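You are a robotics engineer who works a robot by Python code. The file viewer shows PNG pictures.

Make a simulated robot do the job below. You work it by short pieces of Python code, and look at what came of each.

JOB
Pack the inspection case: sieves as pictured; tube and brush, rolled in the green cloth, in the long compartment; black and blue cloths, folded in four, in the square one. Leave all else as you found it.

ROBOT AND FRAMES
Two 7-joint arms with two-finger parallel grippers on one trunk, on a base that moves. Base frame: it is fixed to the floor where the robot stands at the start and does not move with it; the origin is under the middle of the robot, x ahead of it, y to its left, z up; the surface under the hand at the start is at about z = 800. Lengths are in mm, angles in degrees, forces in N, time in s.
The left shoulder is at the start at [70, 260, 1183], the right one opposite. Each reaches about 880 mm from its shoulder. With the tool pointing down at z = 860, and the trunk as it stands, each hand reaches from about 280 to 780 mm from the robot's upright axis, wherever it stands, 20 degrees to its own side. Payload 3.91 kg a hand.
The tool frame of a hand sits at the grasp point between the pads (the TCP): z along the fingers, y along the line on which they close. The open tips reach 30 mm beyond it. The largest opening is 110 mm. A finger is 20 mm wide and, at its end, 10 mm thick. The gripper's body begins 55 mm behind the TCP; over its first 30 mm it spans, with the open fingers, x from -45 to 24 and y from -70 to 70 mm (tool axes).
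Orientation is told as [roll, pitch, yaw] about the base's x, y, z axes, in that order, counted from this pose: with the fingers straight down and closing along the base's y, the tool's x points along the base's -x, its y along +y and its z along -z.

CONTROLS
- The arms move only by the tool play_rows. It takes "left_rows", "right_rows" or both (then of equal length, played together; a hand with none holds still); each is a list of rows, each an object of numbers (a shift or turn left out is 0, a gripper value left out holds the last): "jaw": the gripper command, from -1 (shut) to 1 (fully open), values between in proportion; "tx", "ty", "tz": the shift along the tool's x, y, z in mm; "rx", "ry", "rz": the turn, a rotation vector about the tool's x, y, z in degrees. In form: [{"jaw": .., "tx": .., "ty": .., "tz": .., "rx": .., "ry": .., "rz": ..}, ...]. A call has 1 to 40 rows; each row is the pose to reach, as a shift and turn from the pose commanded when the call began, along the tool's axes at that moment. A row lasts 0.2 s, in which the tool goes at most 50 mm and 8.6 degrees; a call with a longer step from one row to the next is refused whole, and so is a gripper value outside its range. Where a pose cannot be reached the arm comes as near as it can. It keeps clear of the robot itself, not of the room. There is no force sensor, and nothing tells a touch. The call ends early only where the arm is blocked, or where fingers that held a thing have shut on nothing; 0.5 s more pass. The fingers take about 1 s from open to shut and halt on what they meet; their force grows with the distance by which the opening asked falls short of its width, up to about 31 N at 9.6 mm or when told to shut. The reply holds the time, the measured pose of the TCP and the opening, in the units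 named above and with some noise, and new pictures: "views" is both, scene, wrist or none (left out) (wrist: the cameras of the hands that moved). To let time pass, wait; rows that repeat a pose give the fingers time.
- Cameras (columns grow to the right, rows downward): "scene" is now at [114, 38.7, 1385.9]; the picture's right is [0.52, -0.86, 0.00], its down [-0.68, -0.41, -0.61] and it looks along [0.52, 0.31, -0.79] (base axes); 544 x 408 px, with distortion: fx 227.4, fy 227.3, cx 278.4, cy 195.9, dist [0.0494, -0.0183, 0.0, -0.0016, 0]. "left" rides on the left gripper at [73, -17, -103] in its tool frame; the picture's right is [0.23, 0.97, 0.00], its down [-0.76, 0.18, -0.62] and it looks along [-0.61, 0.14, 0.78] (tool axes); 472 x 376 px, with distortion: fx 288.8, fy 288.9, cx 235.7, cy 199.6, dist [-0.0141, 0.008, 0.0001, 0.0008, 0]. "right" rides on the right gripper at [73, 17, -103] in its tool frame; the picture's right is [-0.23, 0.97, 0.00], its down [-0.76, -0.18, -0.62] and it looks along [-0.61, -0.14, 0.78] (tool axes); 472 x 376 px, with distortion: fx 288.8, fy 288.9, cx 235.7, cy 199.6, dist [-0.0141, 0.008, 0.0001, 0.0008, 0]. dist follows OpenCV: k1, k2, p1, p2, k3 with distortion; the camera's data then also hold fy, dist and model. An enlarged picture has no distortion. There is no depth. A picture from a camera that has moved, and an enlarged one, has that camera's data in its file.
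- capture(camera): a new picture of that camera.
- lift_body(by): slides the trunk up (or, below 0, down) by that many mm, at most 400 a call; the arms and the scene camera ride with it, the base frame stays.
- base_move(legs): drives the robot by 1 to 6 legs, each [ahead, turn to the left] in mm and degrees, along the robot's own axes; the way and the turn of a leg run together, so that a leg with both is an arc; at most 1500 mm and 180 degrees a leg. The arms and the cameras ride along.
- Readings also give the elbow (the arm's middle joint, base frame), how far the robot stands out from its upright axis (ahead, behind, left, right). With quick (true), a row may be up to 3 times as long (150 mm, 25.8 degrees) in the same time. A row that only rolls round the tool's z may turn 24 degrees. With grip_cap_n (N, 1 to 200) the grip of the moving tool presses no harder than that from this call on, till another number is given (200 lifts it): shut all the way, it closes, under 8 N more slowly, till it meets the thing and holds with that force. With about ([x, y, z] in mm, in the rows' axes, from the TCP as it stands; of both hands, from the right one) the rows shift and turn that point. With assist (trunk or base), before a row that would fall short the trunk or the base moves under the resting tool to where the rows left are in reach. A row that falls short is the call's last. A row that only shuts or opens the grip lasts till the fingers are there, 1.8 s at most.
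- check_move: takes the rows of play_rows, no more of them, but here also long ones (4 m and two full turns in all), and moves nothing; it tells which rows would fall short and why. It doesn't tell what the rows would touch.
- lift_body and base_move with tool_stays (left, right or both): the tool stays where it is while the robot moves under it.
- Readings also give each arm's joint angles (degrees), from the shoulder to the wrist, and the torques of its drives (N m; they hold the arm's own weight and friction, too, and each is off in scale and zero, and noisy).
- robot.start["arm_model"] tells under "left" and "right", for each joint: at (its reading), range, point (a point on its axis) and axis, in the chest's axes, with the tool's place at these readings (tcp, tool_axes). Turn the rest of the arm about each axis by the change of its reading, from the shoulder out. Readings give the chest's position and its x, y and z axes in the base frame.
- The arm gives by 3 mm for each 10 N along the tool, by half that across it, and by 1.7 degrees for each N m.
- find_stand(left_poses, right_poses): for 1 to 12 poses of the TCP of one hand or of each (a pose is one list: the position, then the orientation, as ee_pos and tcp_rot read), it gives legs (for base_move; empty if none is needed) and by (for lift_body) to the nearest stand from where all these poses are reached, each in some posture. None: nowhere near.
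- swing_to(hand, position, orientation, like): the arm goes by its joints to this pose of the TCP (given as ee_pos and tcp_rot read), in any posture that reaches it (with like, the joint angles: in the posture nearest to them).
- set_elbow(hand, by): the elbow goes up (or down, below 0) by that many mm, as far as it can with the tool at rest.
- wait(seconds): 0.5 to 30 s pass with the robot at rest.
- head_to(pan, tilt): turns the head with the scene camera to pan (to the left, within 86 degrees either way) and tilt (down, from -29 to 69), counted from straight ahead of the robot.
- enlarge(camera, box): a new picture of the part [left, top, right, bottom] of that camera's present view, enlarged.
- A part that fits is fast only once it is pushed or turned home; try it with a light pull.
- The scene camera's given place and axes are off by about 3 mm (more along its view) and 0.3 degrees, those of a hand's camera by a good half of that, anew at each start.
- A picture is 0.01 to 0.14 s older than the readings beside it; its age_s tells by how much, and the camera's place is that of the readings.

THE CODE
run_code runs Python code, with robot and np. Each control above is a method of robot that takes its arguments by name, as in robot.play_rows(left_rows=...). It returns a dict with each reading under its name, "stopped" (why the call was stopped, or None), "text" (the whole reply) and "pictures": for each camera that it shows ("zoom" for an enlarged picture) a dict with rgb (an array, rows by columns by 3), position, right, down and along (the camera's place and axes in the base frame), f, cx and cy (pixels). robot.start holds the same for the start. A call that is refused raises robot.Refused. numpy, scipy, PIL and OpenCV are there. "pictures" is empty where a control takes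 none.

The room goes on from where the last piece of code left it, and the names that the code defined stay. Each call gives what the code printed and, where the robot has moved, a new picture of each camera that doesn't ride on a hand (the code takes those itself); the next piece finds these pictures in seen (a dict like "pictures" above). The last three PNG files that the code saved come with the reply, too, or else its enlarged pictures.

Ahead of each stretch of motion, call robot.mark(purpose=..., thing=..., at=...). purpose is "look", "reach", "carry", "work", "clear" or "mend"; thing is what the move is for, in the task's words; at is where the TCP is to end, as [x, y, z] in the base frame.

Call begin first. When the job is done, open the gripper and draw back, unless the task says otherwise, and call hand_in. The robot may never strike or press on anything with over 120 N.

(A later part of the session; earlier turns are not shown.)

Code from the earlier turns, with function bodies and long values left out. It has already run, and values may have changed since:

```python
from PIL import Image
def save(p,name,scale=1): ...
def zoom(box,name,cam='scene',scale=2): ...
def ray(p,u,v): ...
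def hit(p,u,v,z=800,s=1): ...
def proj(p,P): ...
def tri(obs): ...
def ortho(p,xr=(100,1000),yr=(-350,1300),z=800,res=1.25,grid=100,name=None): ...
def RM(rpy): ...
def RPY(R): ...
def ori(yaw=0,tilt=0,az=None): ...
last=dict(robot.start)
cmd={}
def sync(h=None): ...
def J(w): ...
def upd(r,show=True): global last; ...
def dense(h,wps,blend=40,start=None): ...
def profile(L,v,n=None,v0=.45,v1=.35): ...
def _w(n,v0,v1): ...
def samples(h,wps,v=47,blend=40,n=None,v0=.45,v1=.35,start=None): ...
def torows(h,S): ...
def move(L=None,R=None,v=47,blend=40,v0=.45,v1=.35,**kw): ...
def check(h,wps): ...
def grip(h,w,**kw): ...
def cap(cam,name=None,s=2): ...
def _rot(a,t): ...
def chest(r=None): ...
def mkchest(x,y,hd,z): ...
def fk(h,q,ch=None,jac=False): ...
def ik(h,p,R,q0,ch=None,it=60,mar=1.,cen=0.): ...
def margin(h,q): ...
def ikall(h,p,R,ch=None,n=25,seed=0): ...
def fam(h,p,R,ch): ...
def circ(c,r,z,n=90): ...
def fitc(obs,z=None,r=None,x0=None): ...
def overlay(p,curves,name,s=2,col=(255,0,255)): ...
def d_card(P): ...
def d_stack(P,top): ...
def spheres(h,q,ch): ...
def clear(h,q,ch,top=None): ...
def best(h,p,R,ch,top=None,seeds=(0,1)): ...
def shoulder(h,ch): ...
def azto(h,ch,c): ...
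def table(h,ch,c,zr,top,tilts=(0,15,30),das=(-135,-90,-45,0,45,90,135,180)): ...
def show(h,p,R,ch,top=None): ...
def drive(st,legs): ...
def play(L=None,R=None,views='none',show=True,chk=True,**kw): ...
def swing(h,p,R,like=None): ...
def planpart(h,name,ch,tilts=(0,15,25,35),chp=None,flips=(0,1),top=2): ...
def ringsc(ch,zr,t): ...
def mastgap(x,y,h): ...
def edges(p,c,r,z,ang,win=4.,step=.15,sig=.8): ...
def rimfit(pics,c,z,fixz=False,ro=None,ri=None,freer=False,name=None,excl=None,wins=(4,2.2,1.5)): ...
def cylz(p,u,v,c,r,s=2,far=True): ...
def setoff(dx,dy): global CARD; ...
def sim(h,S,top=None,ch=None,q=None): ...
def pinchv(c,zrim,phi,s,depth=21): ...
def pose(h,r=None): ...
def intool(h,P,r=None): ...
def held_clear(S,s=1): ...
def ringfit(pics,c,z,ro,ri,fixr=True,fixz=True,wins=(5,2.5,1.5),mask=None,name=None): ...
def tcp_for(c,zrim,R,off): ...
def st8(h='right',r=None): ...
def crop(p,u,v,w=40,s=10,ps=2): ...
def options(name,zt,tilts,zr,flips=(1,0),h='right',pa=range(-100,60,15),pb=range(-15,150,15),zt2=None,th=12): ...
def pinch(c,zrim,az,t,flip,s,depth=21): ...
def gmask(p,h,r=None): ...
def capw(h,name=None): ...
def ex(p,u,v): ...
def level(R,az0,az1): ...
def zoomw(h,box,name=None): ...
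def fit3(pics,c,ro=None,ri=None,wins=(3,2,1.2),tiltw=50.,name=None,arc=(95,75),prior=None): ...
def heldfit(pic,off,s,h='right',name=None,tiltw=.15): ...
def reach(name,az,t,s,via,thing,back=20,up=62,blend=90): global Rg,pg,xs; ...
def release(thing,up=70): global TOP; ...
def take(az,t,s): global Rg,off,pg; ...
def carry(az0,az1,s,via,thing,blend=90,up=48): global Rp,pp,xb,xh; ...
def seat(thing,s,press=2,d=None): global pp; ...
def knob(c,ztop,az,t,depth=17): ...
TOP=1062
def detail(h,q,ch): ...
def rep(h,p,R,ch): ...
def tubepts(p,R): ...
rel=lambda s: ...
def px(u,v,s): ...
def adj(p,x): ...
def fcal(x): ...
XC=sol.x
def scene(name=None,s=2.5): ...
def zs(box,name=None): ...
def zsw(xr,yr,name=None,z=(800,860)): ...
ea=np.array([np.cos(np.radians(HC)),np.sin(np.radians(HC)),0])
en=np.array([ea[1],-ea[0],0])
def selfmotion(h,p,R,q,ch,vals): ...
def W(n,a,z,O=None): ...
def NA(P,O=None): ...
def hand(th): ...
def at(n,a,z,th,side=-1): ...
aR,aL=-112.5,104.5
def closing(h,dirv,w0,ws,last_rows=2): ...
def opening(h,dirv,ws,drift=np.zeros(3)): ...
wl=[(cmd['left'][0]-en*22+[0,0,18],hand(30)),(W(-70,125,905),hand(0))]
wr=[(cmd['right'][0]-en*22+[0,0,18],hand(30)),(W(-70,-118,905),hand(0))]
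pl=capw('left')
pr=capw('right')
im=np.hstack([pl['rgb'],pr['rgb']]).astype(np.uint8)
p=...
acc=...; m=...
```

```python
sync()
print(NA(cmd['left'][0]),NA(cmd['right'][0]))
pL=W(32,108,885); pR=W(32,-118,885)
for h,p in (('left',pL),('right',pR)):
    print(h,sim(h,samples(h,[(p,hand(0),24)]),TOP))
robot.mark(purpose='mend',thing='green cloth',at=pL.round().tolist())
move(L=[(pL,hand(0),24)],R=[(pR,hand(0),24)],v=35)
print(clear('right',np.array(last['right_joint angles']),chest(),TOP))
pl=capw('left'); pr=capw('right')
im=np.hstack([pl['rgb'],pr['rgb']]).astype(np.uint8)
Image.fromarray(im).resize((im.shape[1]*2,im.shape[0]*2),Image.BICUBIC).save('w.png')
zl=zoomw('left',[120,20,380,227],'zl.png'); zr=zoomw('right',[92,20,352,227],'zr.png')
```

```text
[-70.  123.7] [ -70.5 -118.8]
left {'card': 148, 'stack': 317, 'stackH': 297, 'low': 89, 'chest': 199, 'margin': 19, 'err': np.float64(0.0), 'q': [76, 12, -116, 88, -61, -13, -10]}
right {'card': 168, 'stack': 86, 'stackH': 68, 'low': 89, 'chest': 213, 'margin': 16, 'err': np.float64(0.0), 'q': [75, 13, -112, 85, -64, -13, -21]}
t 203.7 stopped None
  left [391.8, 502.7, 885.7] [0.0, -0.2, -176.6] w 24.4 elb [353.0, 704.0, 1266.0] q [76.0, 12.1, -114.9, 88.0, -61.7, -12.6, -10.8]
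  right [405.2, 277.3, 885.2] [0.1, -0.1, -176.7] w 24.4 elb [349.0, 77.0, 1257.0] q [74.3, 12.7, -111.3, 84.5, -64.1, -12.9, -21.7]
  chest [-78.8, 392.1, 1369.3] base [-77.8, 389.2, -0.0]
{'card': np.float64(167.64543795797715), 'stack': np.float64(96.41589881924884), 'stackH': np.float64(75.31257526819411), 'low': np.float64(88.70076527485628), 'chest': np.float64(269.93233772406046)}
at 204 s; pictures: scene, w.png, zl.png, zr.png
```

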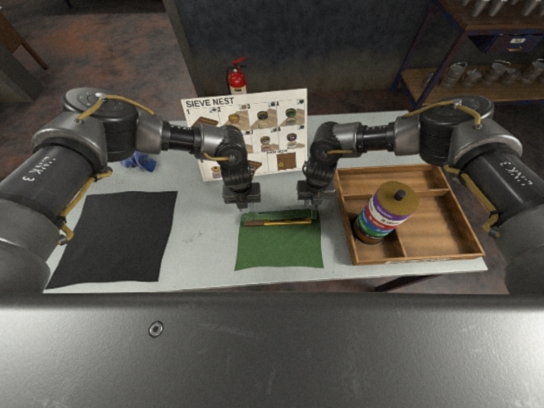

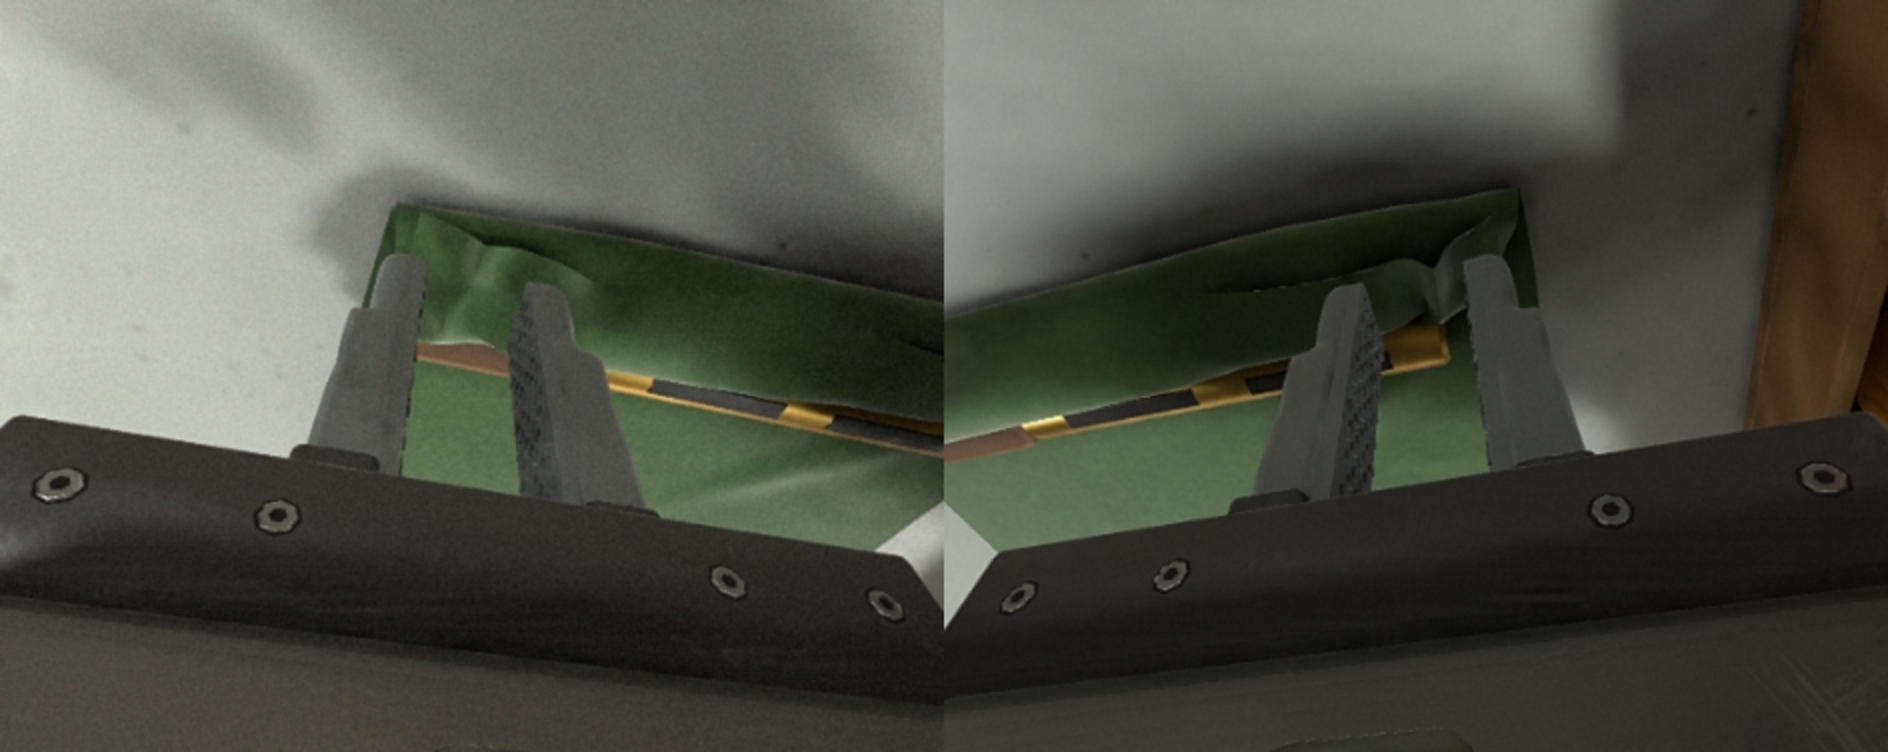

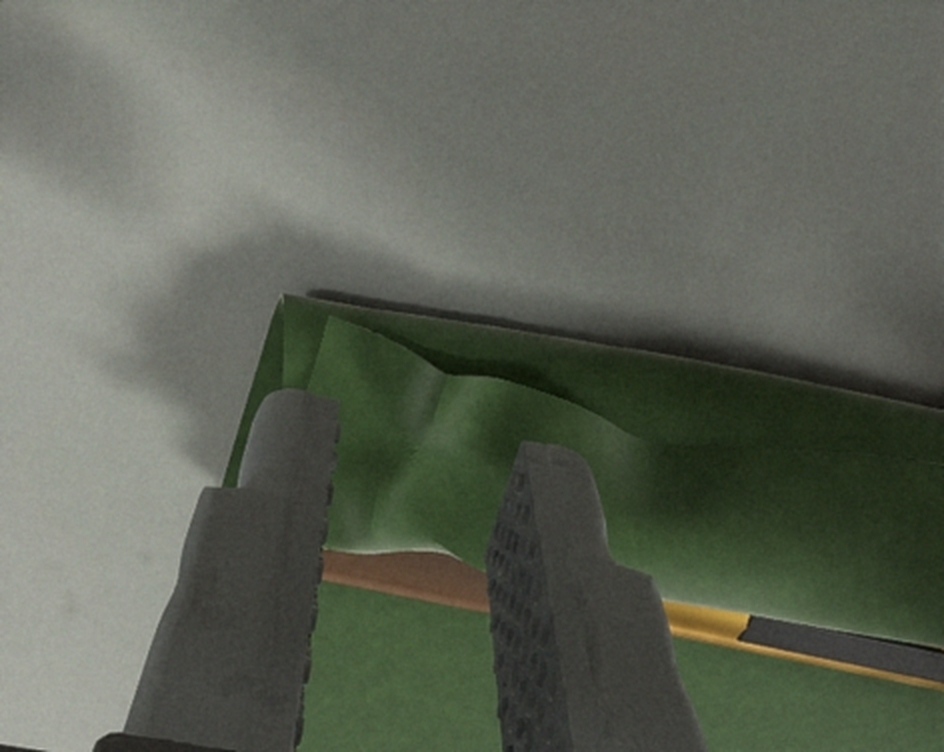

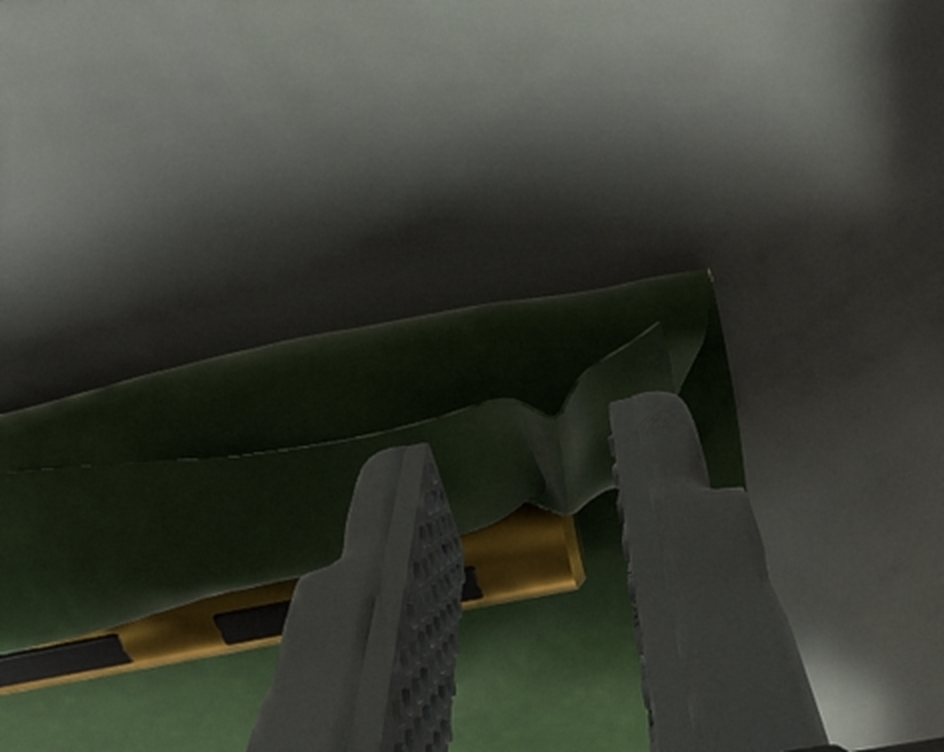

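```python
def avgz(cam,box,name,n=4,gain=110,s=2):
    acc=[]
    for i in range(n):
        p=robot.enlarge(camera=cam,box=[int(b) for b in box])['pictures']['zoom']; acc.append(np.asarray(p['rgb']).astype(float))
    if cam=='scene': p=adj(p,XC)
    m=np.mean(acc,0); p=dict(p); p['rgb']=m.astype(np.uint8); m=np.clip((m/gain)**0.75*255,0,255).astype(np.uint8)
    if name: Image.fromarray(m).resize((m.shape[1]*s,m.shape[0]*s),Image.BICUBIC).save(name)
    return p
sa=avgz('scene',[230,195,290,240],'a.png',gain=130); sb=avgz('scene',[275,190,335,235],'b.png',gain=110)
```

```text
at 204 s; pictures: a.png, b.png
```

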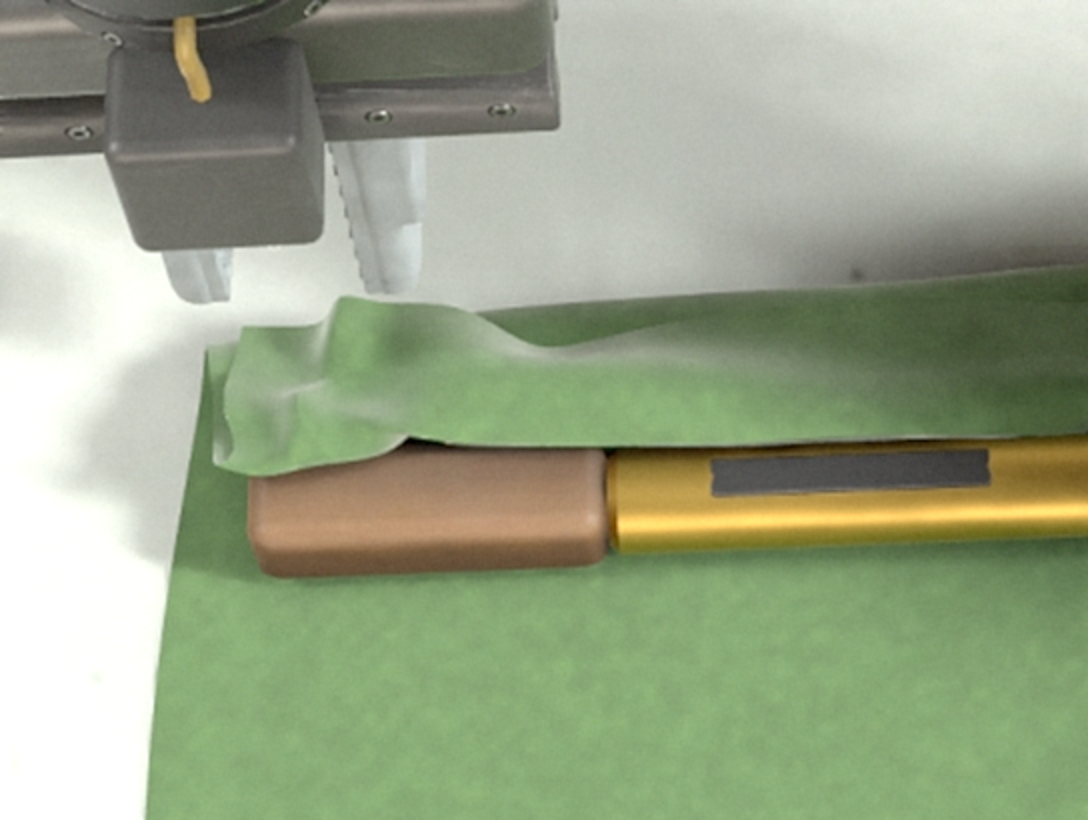

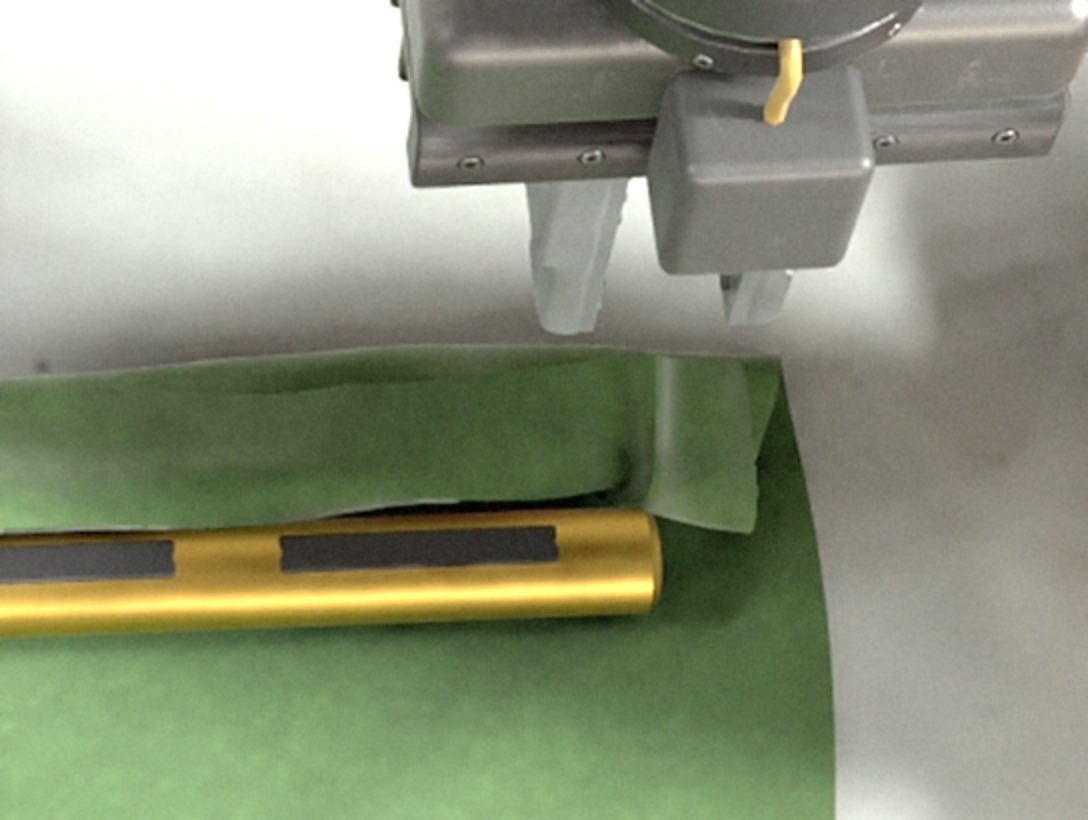

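```python
zl=avgz('left',[150,80,310,207],'zl.png',gain=110); zr=avgz('right',[170,75,330,202],'zr.png',gain=80)
def epi(pa,uv,pb,zs_=(800,810,820,830,840)):
    out=[]
    for z in zs_:
        P=hit(pa,uv[0],uv[1],z,2); q=proj(pb,[P])[0]; out.append((z,NA(P).round(1).tolist(),((q+.5)*2-.5).round().tolist()))
    return out
for nm,uv in (('corner',(243,326)),('ridge',(345,297)),('crease',(325,322)),('bump2',(465,310)),('foldend',(214,462)),('farfold',(207,349))):
    print('L',nm,epi(sa,uv,zl))
for nm,uv in (('corner',(742,363)),('crease',(655,355)),('ridge',(615,353)),('foldend',(751,533)),('farfold',(780,357)),('near crease',(650,510))):
    print('R',nm,epi(sb,uv,zr))
```

```text
L corner [(800, [41.4, 127.7], [341.0, 63.0]), (810, [36.6, 126.3], [339.0, 142.0]), (820, [31.7, 125.0], [337.0, 226.0]), (830, [26.9, 123.6], [334.0, 314.0]), (840, [22.1, 122.2], [332.0, 407.0])]
L ridge [(800, [46.9, 107.0], [537.0, 58.0]), (810, [42.0, 105.9], [537.0, 137.0]), (820, [37.0, 104.8], [538.0, 221.0]), (830, [32.1, 103.7], [538.0, 309.0]), (840, [27.2, 102.6], [538.0, 402.0])]
L crease [(800, [41.4, 111.1], [490.0, 98.0]), (810, [36.6, 109.9], [490.0, 177.0]), (820, [31.7, 108.7], [489.0, 260.0]), (830, [26.9, 107.6], [489.0, 347.0]), (840, [22.1, 106.4], [489.0, 439.0])]
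L bump2 [(800, [42.6, 82.6], [739.0, 147.0]), (810, [37.8, 81.8], [742.0, 225.0]), (820, [32.9, 81.0], [745.0, 307.0]), (830, [28.0, 80.2], [748.0, 393.0]), (840, [23.2, 79.4], [751.0, 484.0])]
L foldend [(800, [11.6, 132.9], [256.0, 300.0]), (810, [7.2, 131.5], [253.0, 376.0]), (820, [2.7, 130.0], [250.0, 454.0]), (830, [-1.7, 128.6], [246.0, 537.0]), (840, [-6.2, 127.1], [243.0, 625.0])]
L farfold [(800, [36.7, 134.9], [269.0, 91.0]), (810, [31.9, 133.4], [266.0, 170.0]), (820, [27.1, 132.0], [263.0, 253.0]), (830, [22.3, 130.5], [260.0, 340.0]), (840, [17.5, 129.0], [256.0, 432.0])]
R corner [(800, [39.1, -141.5], [588.0, 106.0]), (810, [34.3, -139.3], [583.0, 186.0]), (820, [29.5, -137.2], [579.0, 271.0]), (830, [24.7, -135.0], [574.0, 360.0]), (840, [19.9, -132.9], [570.0, 454.0])]
R crease [(800, [41.9, -123.8], [425.0, 118.0]), (810, [37.1, -121.9], [419.0, 198.0]), (820, [32.2, -120.0], [412.0, 282.0]), (830, [27.4, -118.1], [406.0, 371.0]), (840, [22.5, -116.2], [399.0, 465.0])]
R ridge [(800, [42.8, -115.6], [351.0, 127.0]), (810, [38.0, -113.8], [344.0, 207.0]), (820, [33.1, -112.0], [337.0, 291.0]), (830, [28.2, -110.2], [329.0, 379.0]), (840, [23.4, -108.4], [321.0, 473.0])]
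R foldend [(800, [1.2, -138.0], [608.0, 415.0]), (810, [-3.1, -135.9], [604.0, 490.0]), (820, [-7.4, -133.8], [601.0, 568.0]), (830, [-11.7, -131.7], [597.0, 650.0]), (840, [-16.0, -129.6], [593.0, 736.0])]
R farfold [(800, [40.1, -149.5], [659.0, 80.0]), (810, [35.3, -147.2], [656.0, 161.0]), (820, [30.4, -145.0], [652.0, 246.0]), (830, [25.6, -142.7], [649.0, 336.0]), (840, [20.8, -140.5], [645.0, 430.0])]
R near crease [(800, [7.4, -118.4], [442.0, 404.0]), (810, [3.0, -116.5], [436.0, 479.0]), (820, [-1.4, -114.7], [431.0, 557.0]), (830, [-5.8, -112.9], [425.0, 640.0]), (840, [-10.2, -111.0], [419.0, 726.0])]
at 204 s; pictures: zl.png, zr.png
```

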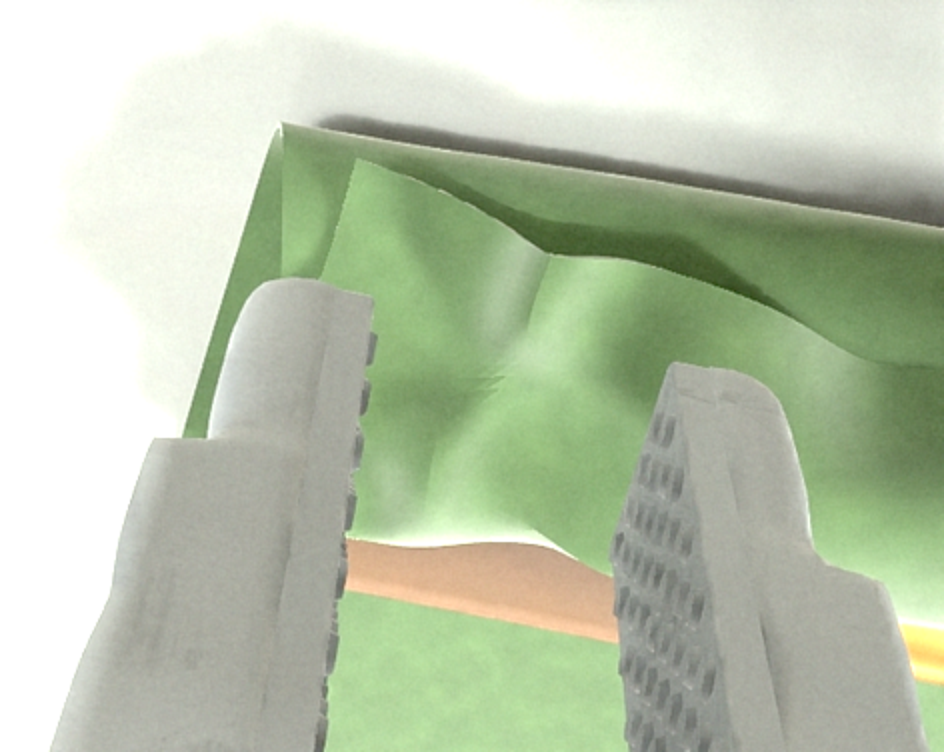

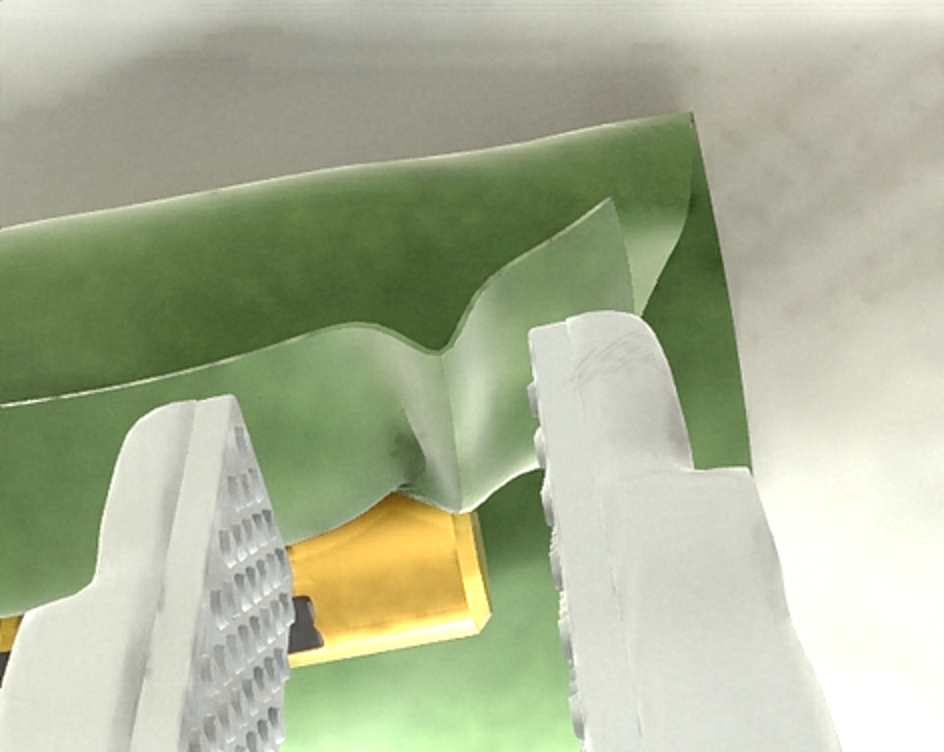

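```python
print('grip near bottom',NA(hit(sa,440,572,801.5,2)),'grip top near',NA(hit(sa,440,520,823,2)),'grip L end',NA(hit(sa,250,520,820,2)), 'R end',NA(hit(sa,605,500,820,2)))
print('tube near',NA(hit(sb,400,622,807,2)),'tube end',NA(hit(sb,660,560,811,2)))
# free edge of the top layer seen from the hand camera, epipolar test against the head camera
for uv in ((550,254),(650,263),(750,295),(860,357)):
    print('L',uv,epi(zl,uv,sa,(812,816,820,824,828)))
for uv in ((360,323),(230,362),(100,392)):
    print('R',uv,epi(zr,uv,sb,(812,816,820,824,828)))
```

```text
grip near bottom [-15.   87.7] grip top near [-13.1  85.9] grip L end [ -9.9 122.8] R end [-9.4 54.2]
tube near [-17.  -64.9] tube end [  -8.3 -117. ]
L (550, 254) [(812, [30.5, 101.7], [365.0, 343.0]), (816, [32.2, 102.2], [360.0, 327.0]), (820, [33.9, 102.7], [355.0, 311.0]), (824, [35.6, 103.2], [351.0, 295.0]), (828, [37.3, 103.7], [346.0, 278.0])]
L (650, 263) [(812, [32.0, 90.7], [419.0, 334.0]), (816, [33.7, 91.5], [414.0, 318.0]), (820, [35.3, 92.3], [408.0, 302.0]), (824, [37.0, 93.0], [402.0, 286.0]), (828, [38.6, 93.8], [397.0, 269.0])]
L (750, 295) [(812, [30.9, 78.8], [479.0, 336.0]), (816, [32.6, 79.9], [472.0, 320.0]), (820, [34.3, 80.9], [465.0, 304.0]), (824, [36.0, 81.9], [458.0, 287.0]), (828, [37.7, 82.9], [452.0, 271.0])]
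L (860, 357) [(812, [26.6, 64.2], [552.0, 352.0]), (816, [28.4, 65.6], [544.0, 336.0]), (820, [30.1, 66.9], [536.0, 319.0]), (824, [31.9, 68.3], [528.0, 302.0]), (828, [33.7, 69.6], [519.0, 286.0])]
R (360, 323) [(812, [25.4, -112.6], [618.0, 405.0]), (816, [27.2, -113.1], [621.0, 388.0]), (820, [29.0, -113.6], [625.0, 371.0]), (824, [30.8, -114.1], [629.0, 354.0]), (828, [32.6, -114.5], [633.0, 337.0])]
R (230, 362) [(812, [24.2, -97.2], [542.0, 414.0]), (816, [26.0, -98.0], [547.0, 397.0]), (820, [27.8, -98.8], [553.0, 380.0]), (824, [29.7, -99.7], [558.0, 363.0]), (828, [31.5, -100.5], [563.0, 345.0])]
R (100, 392) [(812, [24.0, -81.6], [465.0, 419.0]), (816, [25.8, -82.8], [472.0, 402.0]), (820, [27.6, -84.0], [479.0, 384.0]), (824, [29.5, -85.2], [485.0, 367.0]), (828, [31.3, -86.4], [492.0, 349.0])]
at 204 s; pictures: none, as the robot has not moved
```

```python
R0=hand(0)
pL=W(33,102,844.5); pR=W(27,-119,849.5)
robot.mark(purpose='mend',thing='green cloth',at=pL.round().tolist())
move(L=[(pL+[0,0,14],R0,24),(pL,R0,24)],R=[(pR+[0,0,14],R0,24),(pR,R0,24)],v=20,blend=8,v1=.25,show=False)
st8('left'); st8('right')
z3=np.zeros(3)
play(L=closing('left',z3,24,[20,16,12,7,0]),R=closing('right',z3,24,[20,16,12,7,0]))
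def both(name='w.png'):
    pl=capw('left'); pr=capw('right')
    im=np.hstack([pl['rgb'],pr['rgb']]).astype(np.uint8)
    Image.fromarray(im).resize((im.shape[1]*2,im.shape[0]*2),Image.BICUBIC).save(name); return pl,pr
zl=avgz('left',[150,80,310,207],'zl.png',gain=110,n=2); zr=avgz('right',[170,75,330,202],'zr.png',gain=80,n=2)
```

```text
cmd [392.7 496.8 844.5] meas-cmd [0.5 0.5 0.4] rot err [  -0.2   -0.  -176.6] w 24.4 tq [16.74, -0.55, 4.17, 1.31, -0.01, -0.27, 0.12]
  cmd [399.8 275.8 849.5] meas-cmd [ 0.2  0.2 -0.1] rot err [   0.    -0.2 -176.7] w 24.4 tq [23.0, -1.29, 4.85, -1.19, -0.09, -0.14, -0.04]
t 226.0 stopped None
  left [392.8, 496.9, 845.3] [0.1, -0.2, -176.5] w 1.9 elb [347.1, 687.0, 1240.0] q [72.3, 9.5, -117.7, 80.9, -57.2, -12.5, -14.5]
  right [399.9, 276.1, 849.5] [0.0, 0.0, -176.7] w 1.9 elb [341.0, 82.0, 1233.0] q [70.7, 11.8, -112.8, 80.2, -60.6, -14.2, -25.0]
  chest [-79.0, 392.3, 1369.0] base [-77.7, 389.2, -0.0]
at 226 s; pictures: scene, zl.png, zr.png
```

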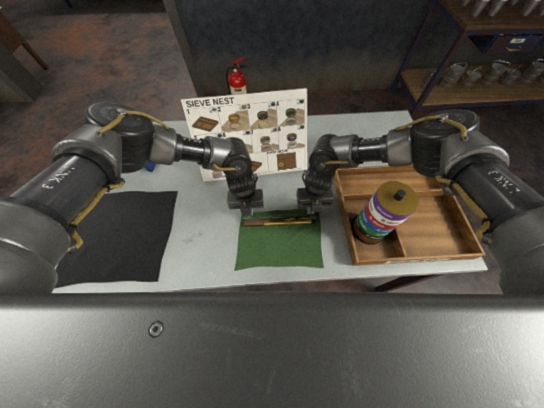

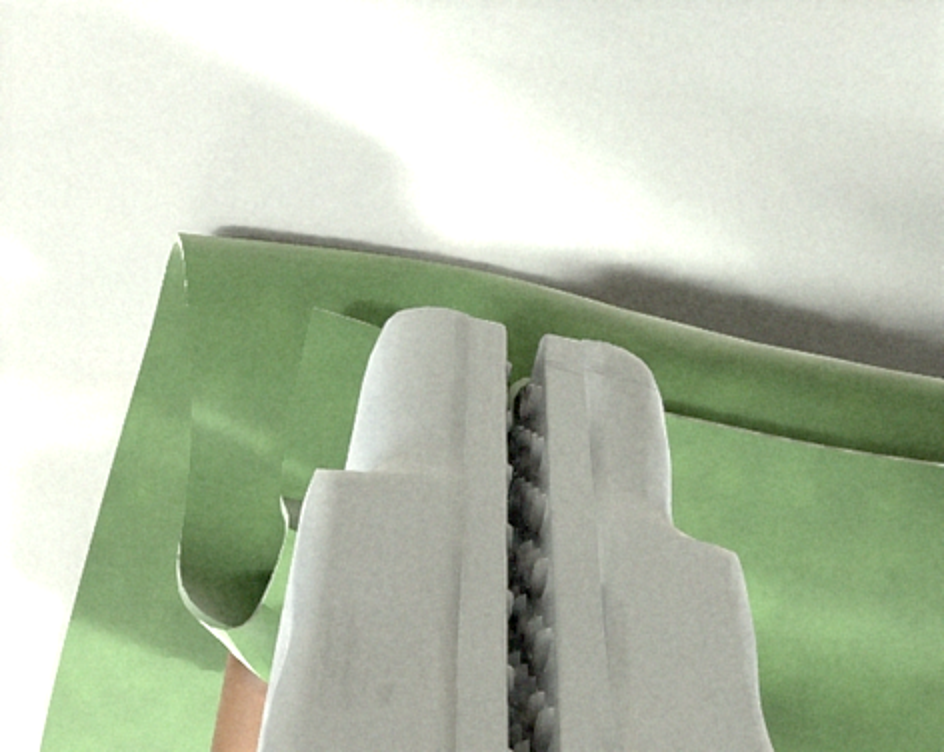

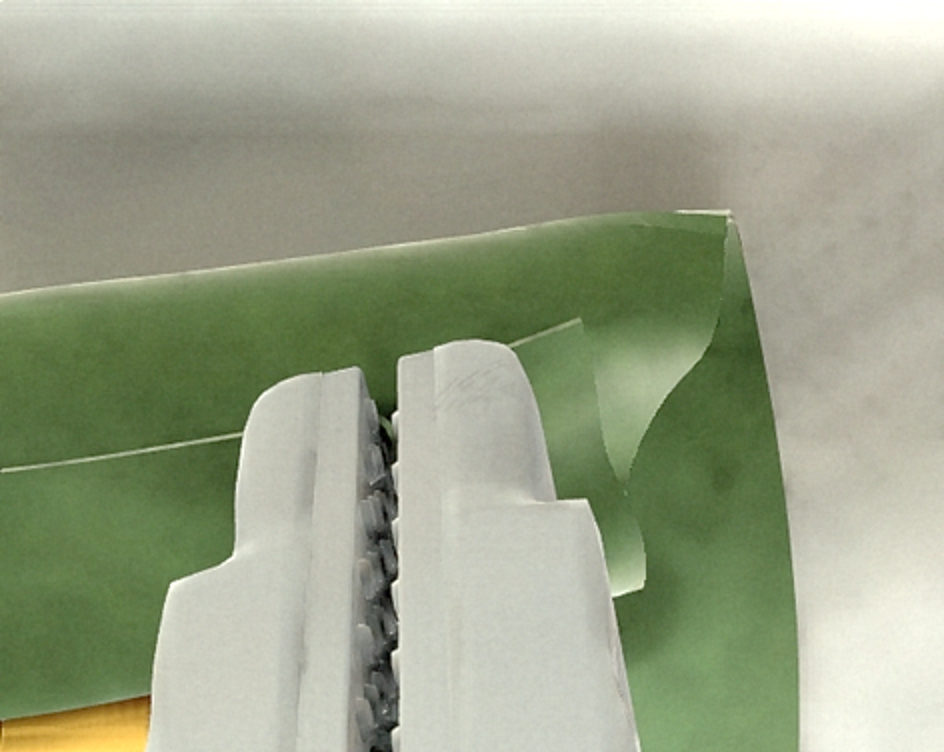

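```python
wl=[(W(20,104,860),R0,None),(W(-10,106,862),R0,None),(W(-31,106,848),R0,None)]
wr=[(W(16,-119,862),R0,None),(W(-10,-119,862),R0,None),(W(-33,-119,848),R0,None)]
print(sim('right',samples('right',wr,12,10),TOP))
robot.mark(purpose='work',thing='green cloth',at=wl[-1][0].round().tolist())
move(L=wl,R=wr,v=12,blend=10)
print(clear('right',np.array(last['right_joint angles']),chest(),TOP))
pl,pr=both()
pz=avgz('scene',[225,190,335,273],'z.png',gain=130,n=2)
```

```text
{'card': 160, 'stack': 53, 'stackH': 68, 'low': 52, 'chest': 231, 'margin': 21, 'err': np.float64(0.2), 'q': [69, 15, -113, 93, -62, -22, -16]}
t 228.1 stopped None
  left [328.8, 496.5, 848.8] [0.4, -0.1, -176.5] w 1.9 elb [341.0, 703.0, 1231.0] q [70.4, 11.9, -117.4, 94.4, -59.4, -21.3, -5.1]
  right [339.9, 273.1, 849.0] [-0.2, 0.0, -176.7] w 1.9 elb [335.0, 64.0, 1225.0] q [69.1, 14.5, -114.0, 93.1, -61.3, -21.7, -16.1]
  chest [-79.1, 392.3, 1370.5] base [-77.7, 389.2, -0.0]
{'card': np.float64(207.135133357133), 'stack': np.float64(55.23375274785866), 'stackH': np.float64(69.99683640933961), 'low': np.float64(53.12034926962235), 'chest': np.float64(231.07282295305566)}
at 228 s; pictures: scene, w.png, z.png
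```

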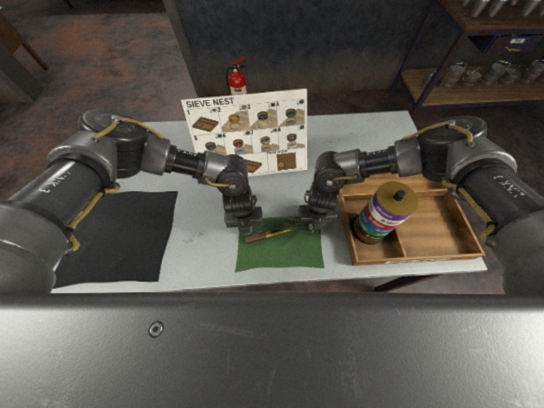

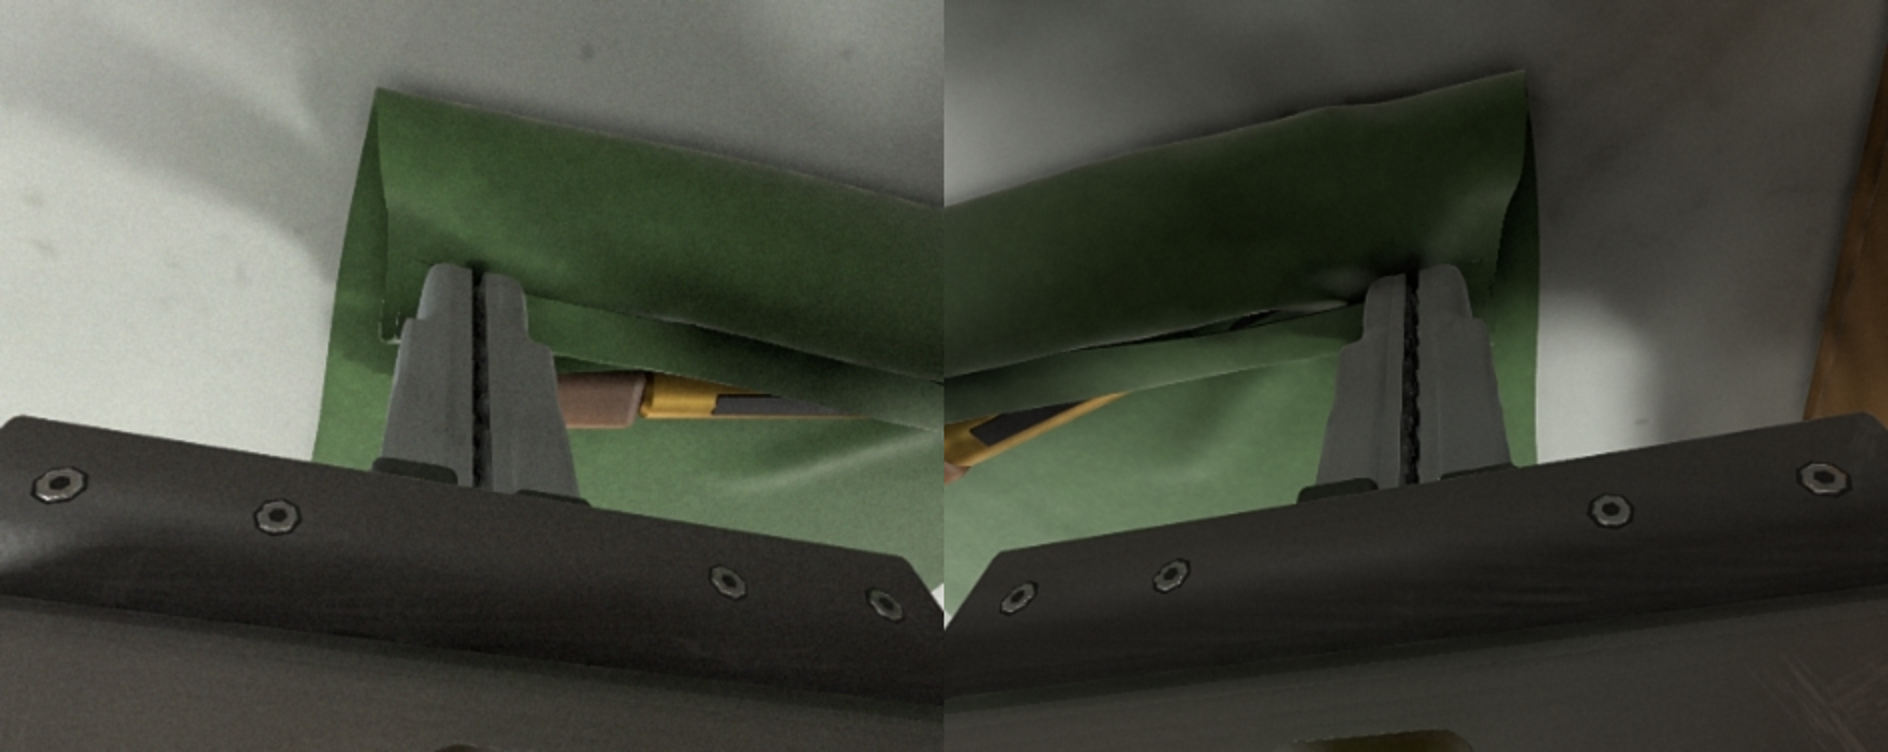

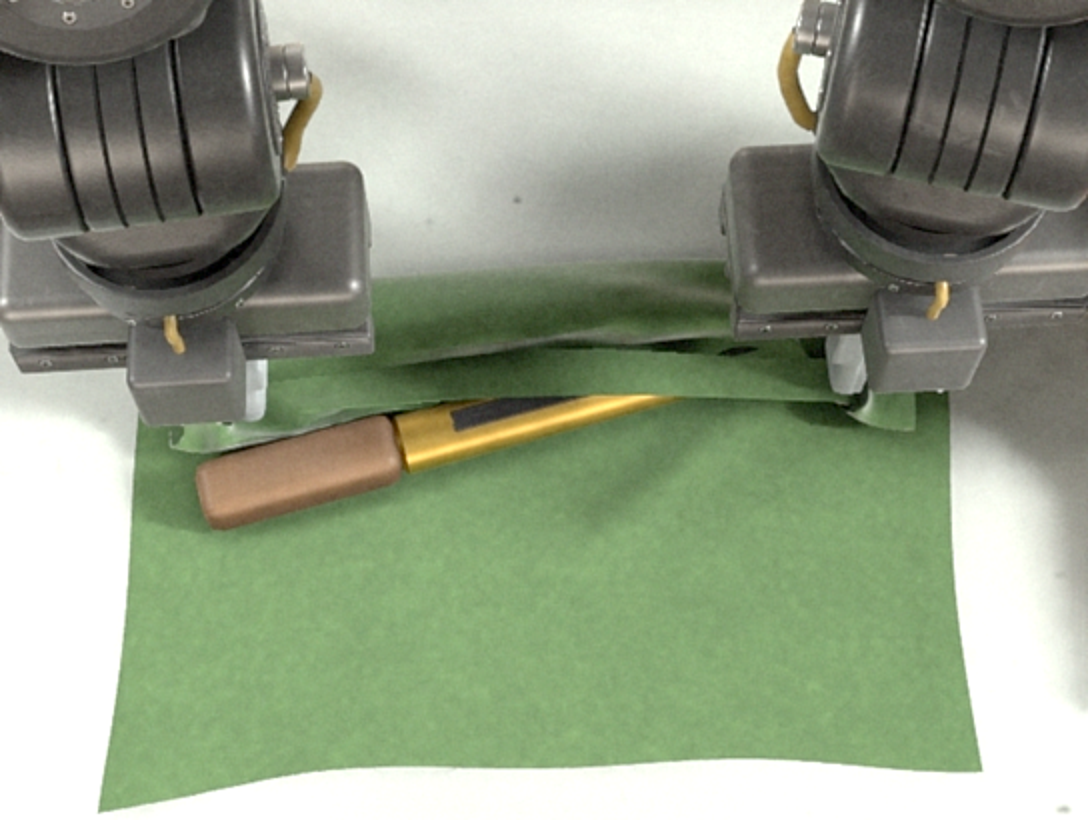

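```python
for nm,uv,z in (('grip near-bottom L',(222,529),803),('grip near-bottom R',(398,483),803),('grip far-top L',(205,463),820),('grip far-top R',(385,417),820),('tube near',(415,470),806),('tube near2',(665,400),806),
   ('tail L',(99,812),801),('tail R',(982,771),801),('tail mid',(540,768),801),('far fold mid',(540,263),812)):
    print(nm,NA(hit(pz,*uv,z,2)).round(1))
for nm,p,uv,z in (('far fold L',pl,(378,88),804),('far fold L2',pl,(700,150),805),('far fold R',pr,(1523-944,70),804),('brush end bump',pr,(1335-944,105),806),('R2',pr,(1100-944,168),806),('tube end bump',pr,(1335-944,278),822)):
    print(nm,NA(hit(p,*uv,z,2)).round(1))
zl=avgz('left',[120,30,400,253],'zl.png',gain=130,n=2); zr=avgz('right',[72,20,352,243],'zr.png',gain=70,n=2)
```

```text
grip near-bottom L [-76.5 111.5]
grip near-bottom R [-63.2  50.1]
grip far-top L [-58.4 115.6]
grip far-top R [-45.   53.3]
tube near [-59.9  43.9]
tube near2 [-38.7 -45.9]
tail L [-169.1  150.8]
tail R [-172.  -139.9]
tail mid [-163.    6.]
far fold mid [14.4 -4.3]
far fold L [ 10.8 136.4]
far fold L2 [15.5 58.6]
far fold R [  11.5 -152.6]
brush end bump [  14.5 -109.3]
R2 [ 14.3 -48.3]
tube end bump [-20.  -99.9]
at 228 s; pictures: zl.png, zr.png
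```

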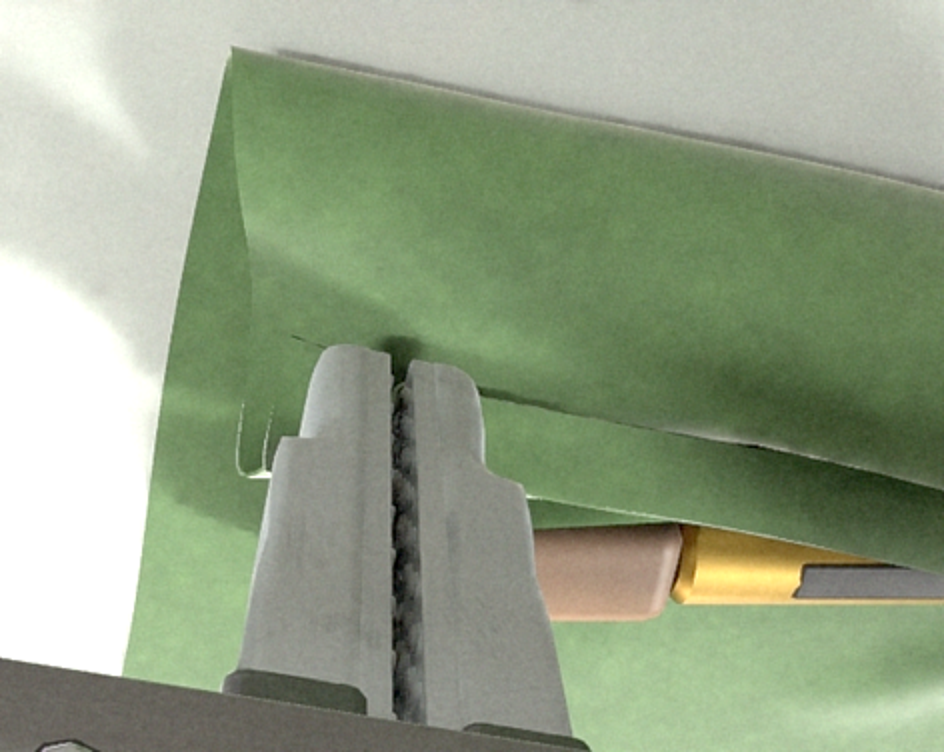

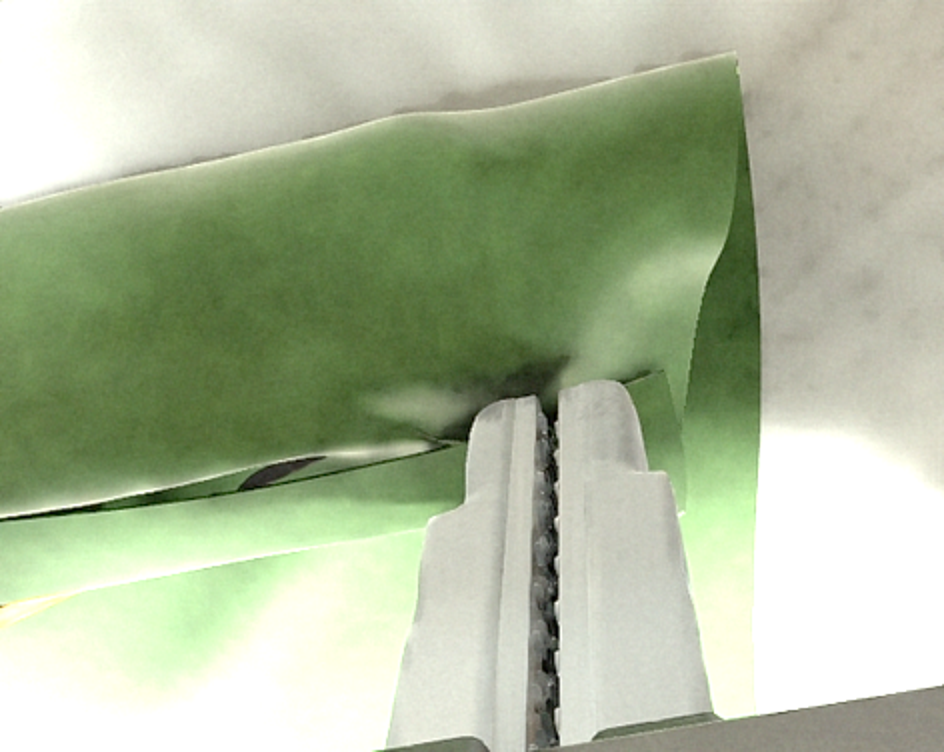

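```python
wl=[(W(-28,103,880),R0,None),(W(-55,96,896),R0,None),(W(-90,88,890),R0,None),(W(-91,88,845),R0,None)]
robot.mark(purpose='mend',thing='tube',at=wl[-1][0].round().tolist())
move(L=wl,v=14,blend=12)
pl,pr=both()
pz=avgz('scene',[225,190,335,273],'z.png',gain=130,n=2)
```

```text
t 231.1 stopped None
  left [270.1, 475.8, 845.2] [0.1, -0.2, -176.6] w 1.9 elb [336.0, 680.0, 1213.0] q [67.9, 8.4, -118.7, 101.6, -62.5, -27.5, 5.6]
  right [340.1, 272.2, 848.1] [0.1, 0.0, -176.7] w 1.9 elb [335.0, 65.0, 1224.0] q [69.2, 14.4, -114.0, 93.1, -61.7, -21.6, -15.9]
  chest [-78.9, 392.3, 1368.8] base [-77.7, 389.2, -0.0]
at 231 s; pictures: scene, w.png, z.png
```

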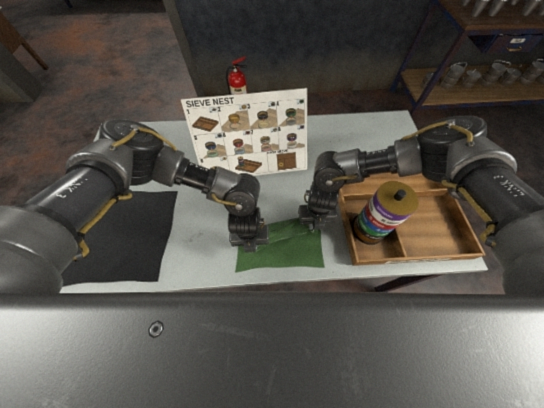

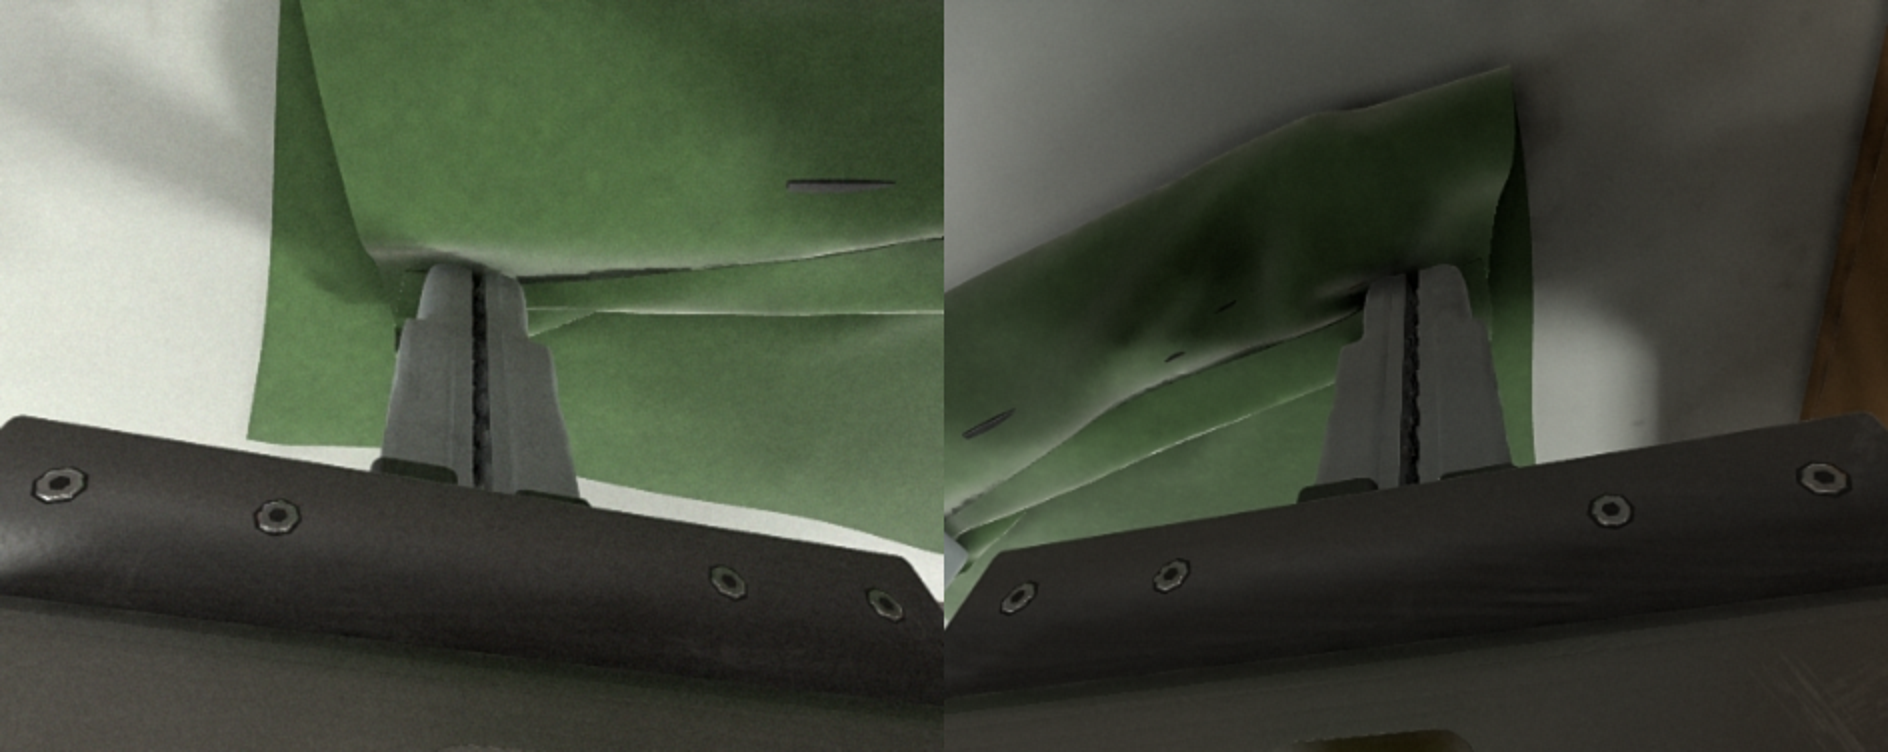

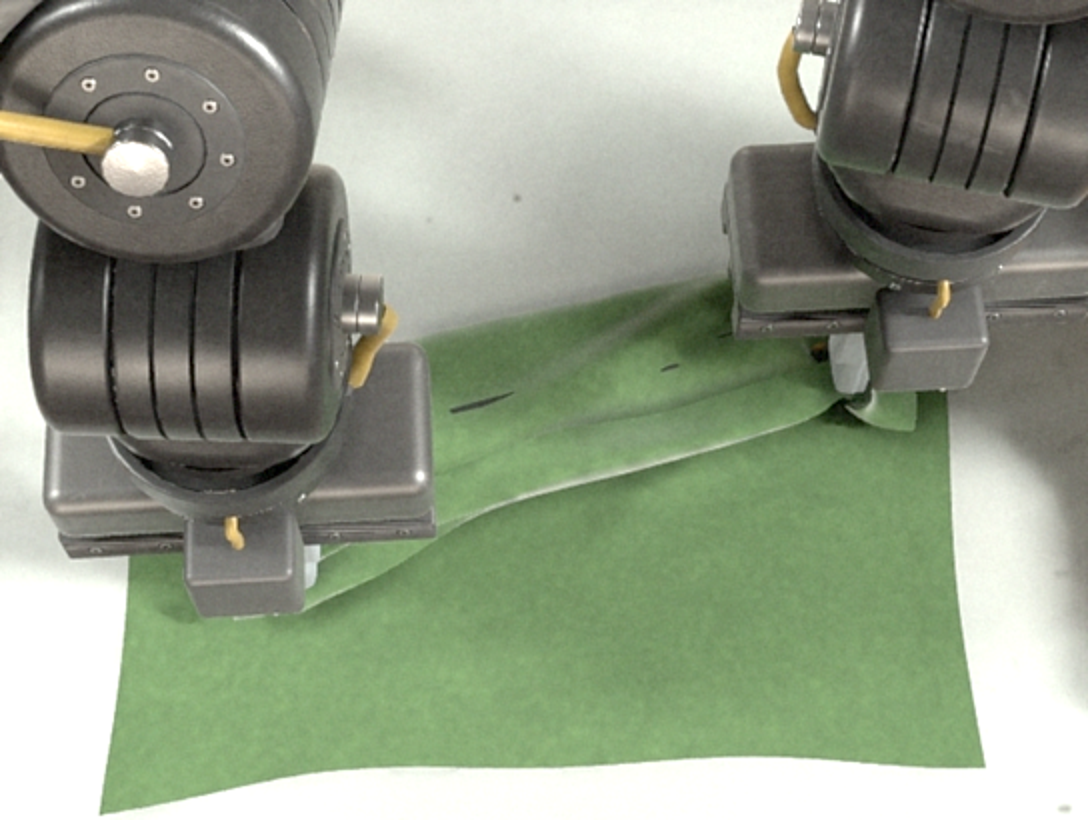

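```python
wl=[(W(-82,89,843),R0,None),(W(-37,100,843),R0,None)]
robot.mark(purpose='mend',thing='tube',at=wl[-1][0].round().tolist())
move(L=wl,v=8,blend=6)
pl,pr=both()
pz=avgz('scene',[225,190,335,273],'z.png',gain=130,n=2)
```

```text
t 233.4 stopped None
  left [323.1, 491.4, 842.9] [0.1, -0.2, -176.5] w 1.9 elb [340.0, 696.0, 1225.0] q [69.8, 10.9, -117.6, 94.1, -59.6, -21.8, -4.3]
  right [340.0, 272.3, 848.1] [0.0, 0.0, -176.7] w 1.9 elb [335.0, 65.0, 1224.0] q [69.2, 14.4, -114.0, 93.1, -61.6, -21.6, -15.9]
  chest [-79.0, 392.3, 1368.8] base [-77.7, 389.2, -0.0]
at 234 s; pictures: scene, w.png, z.png
```

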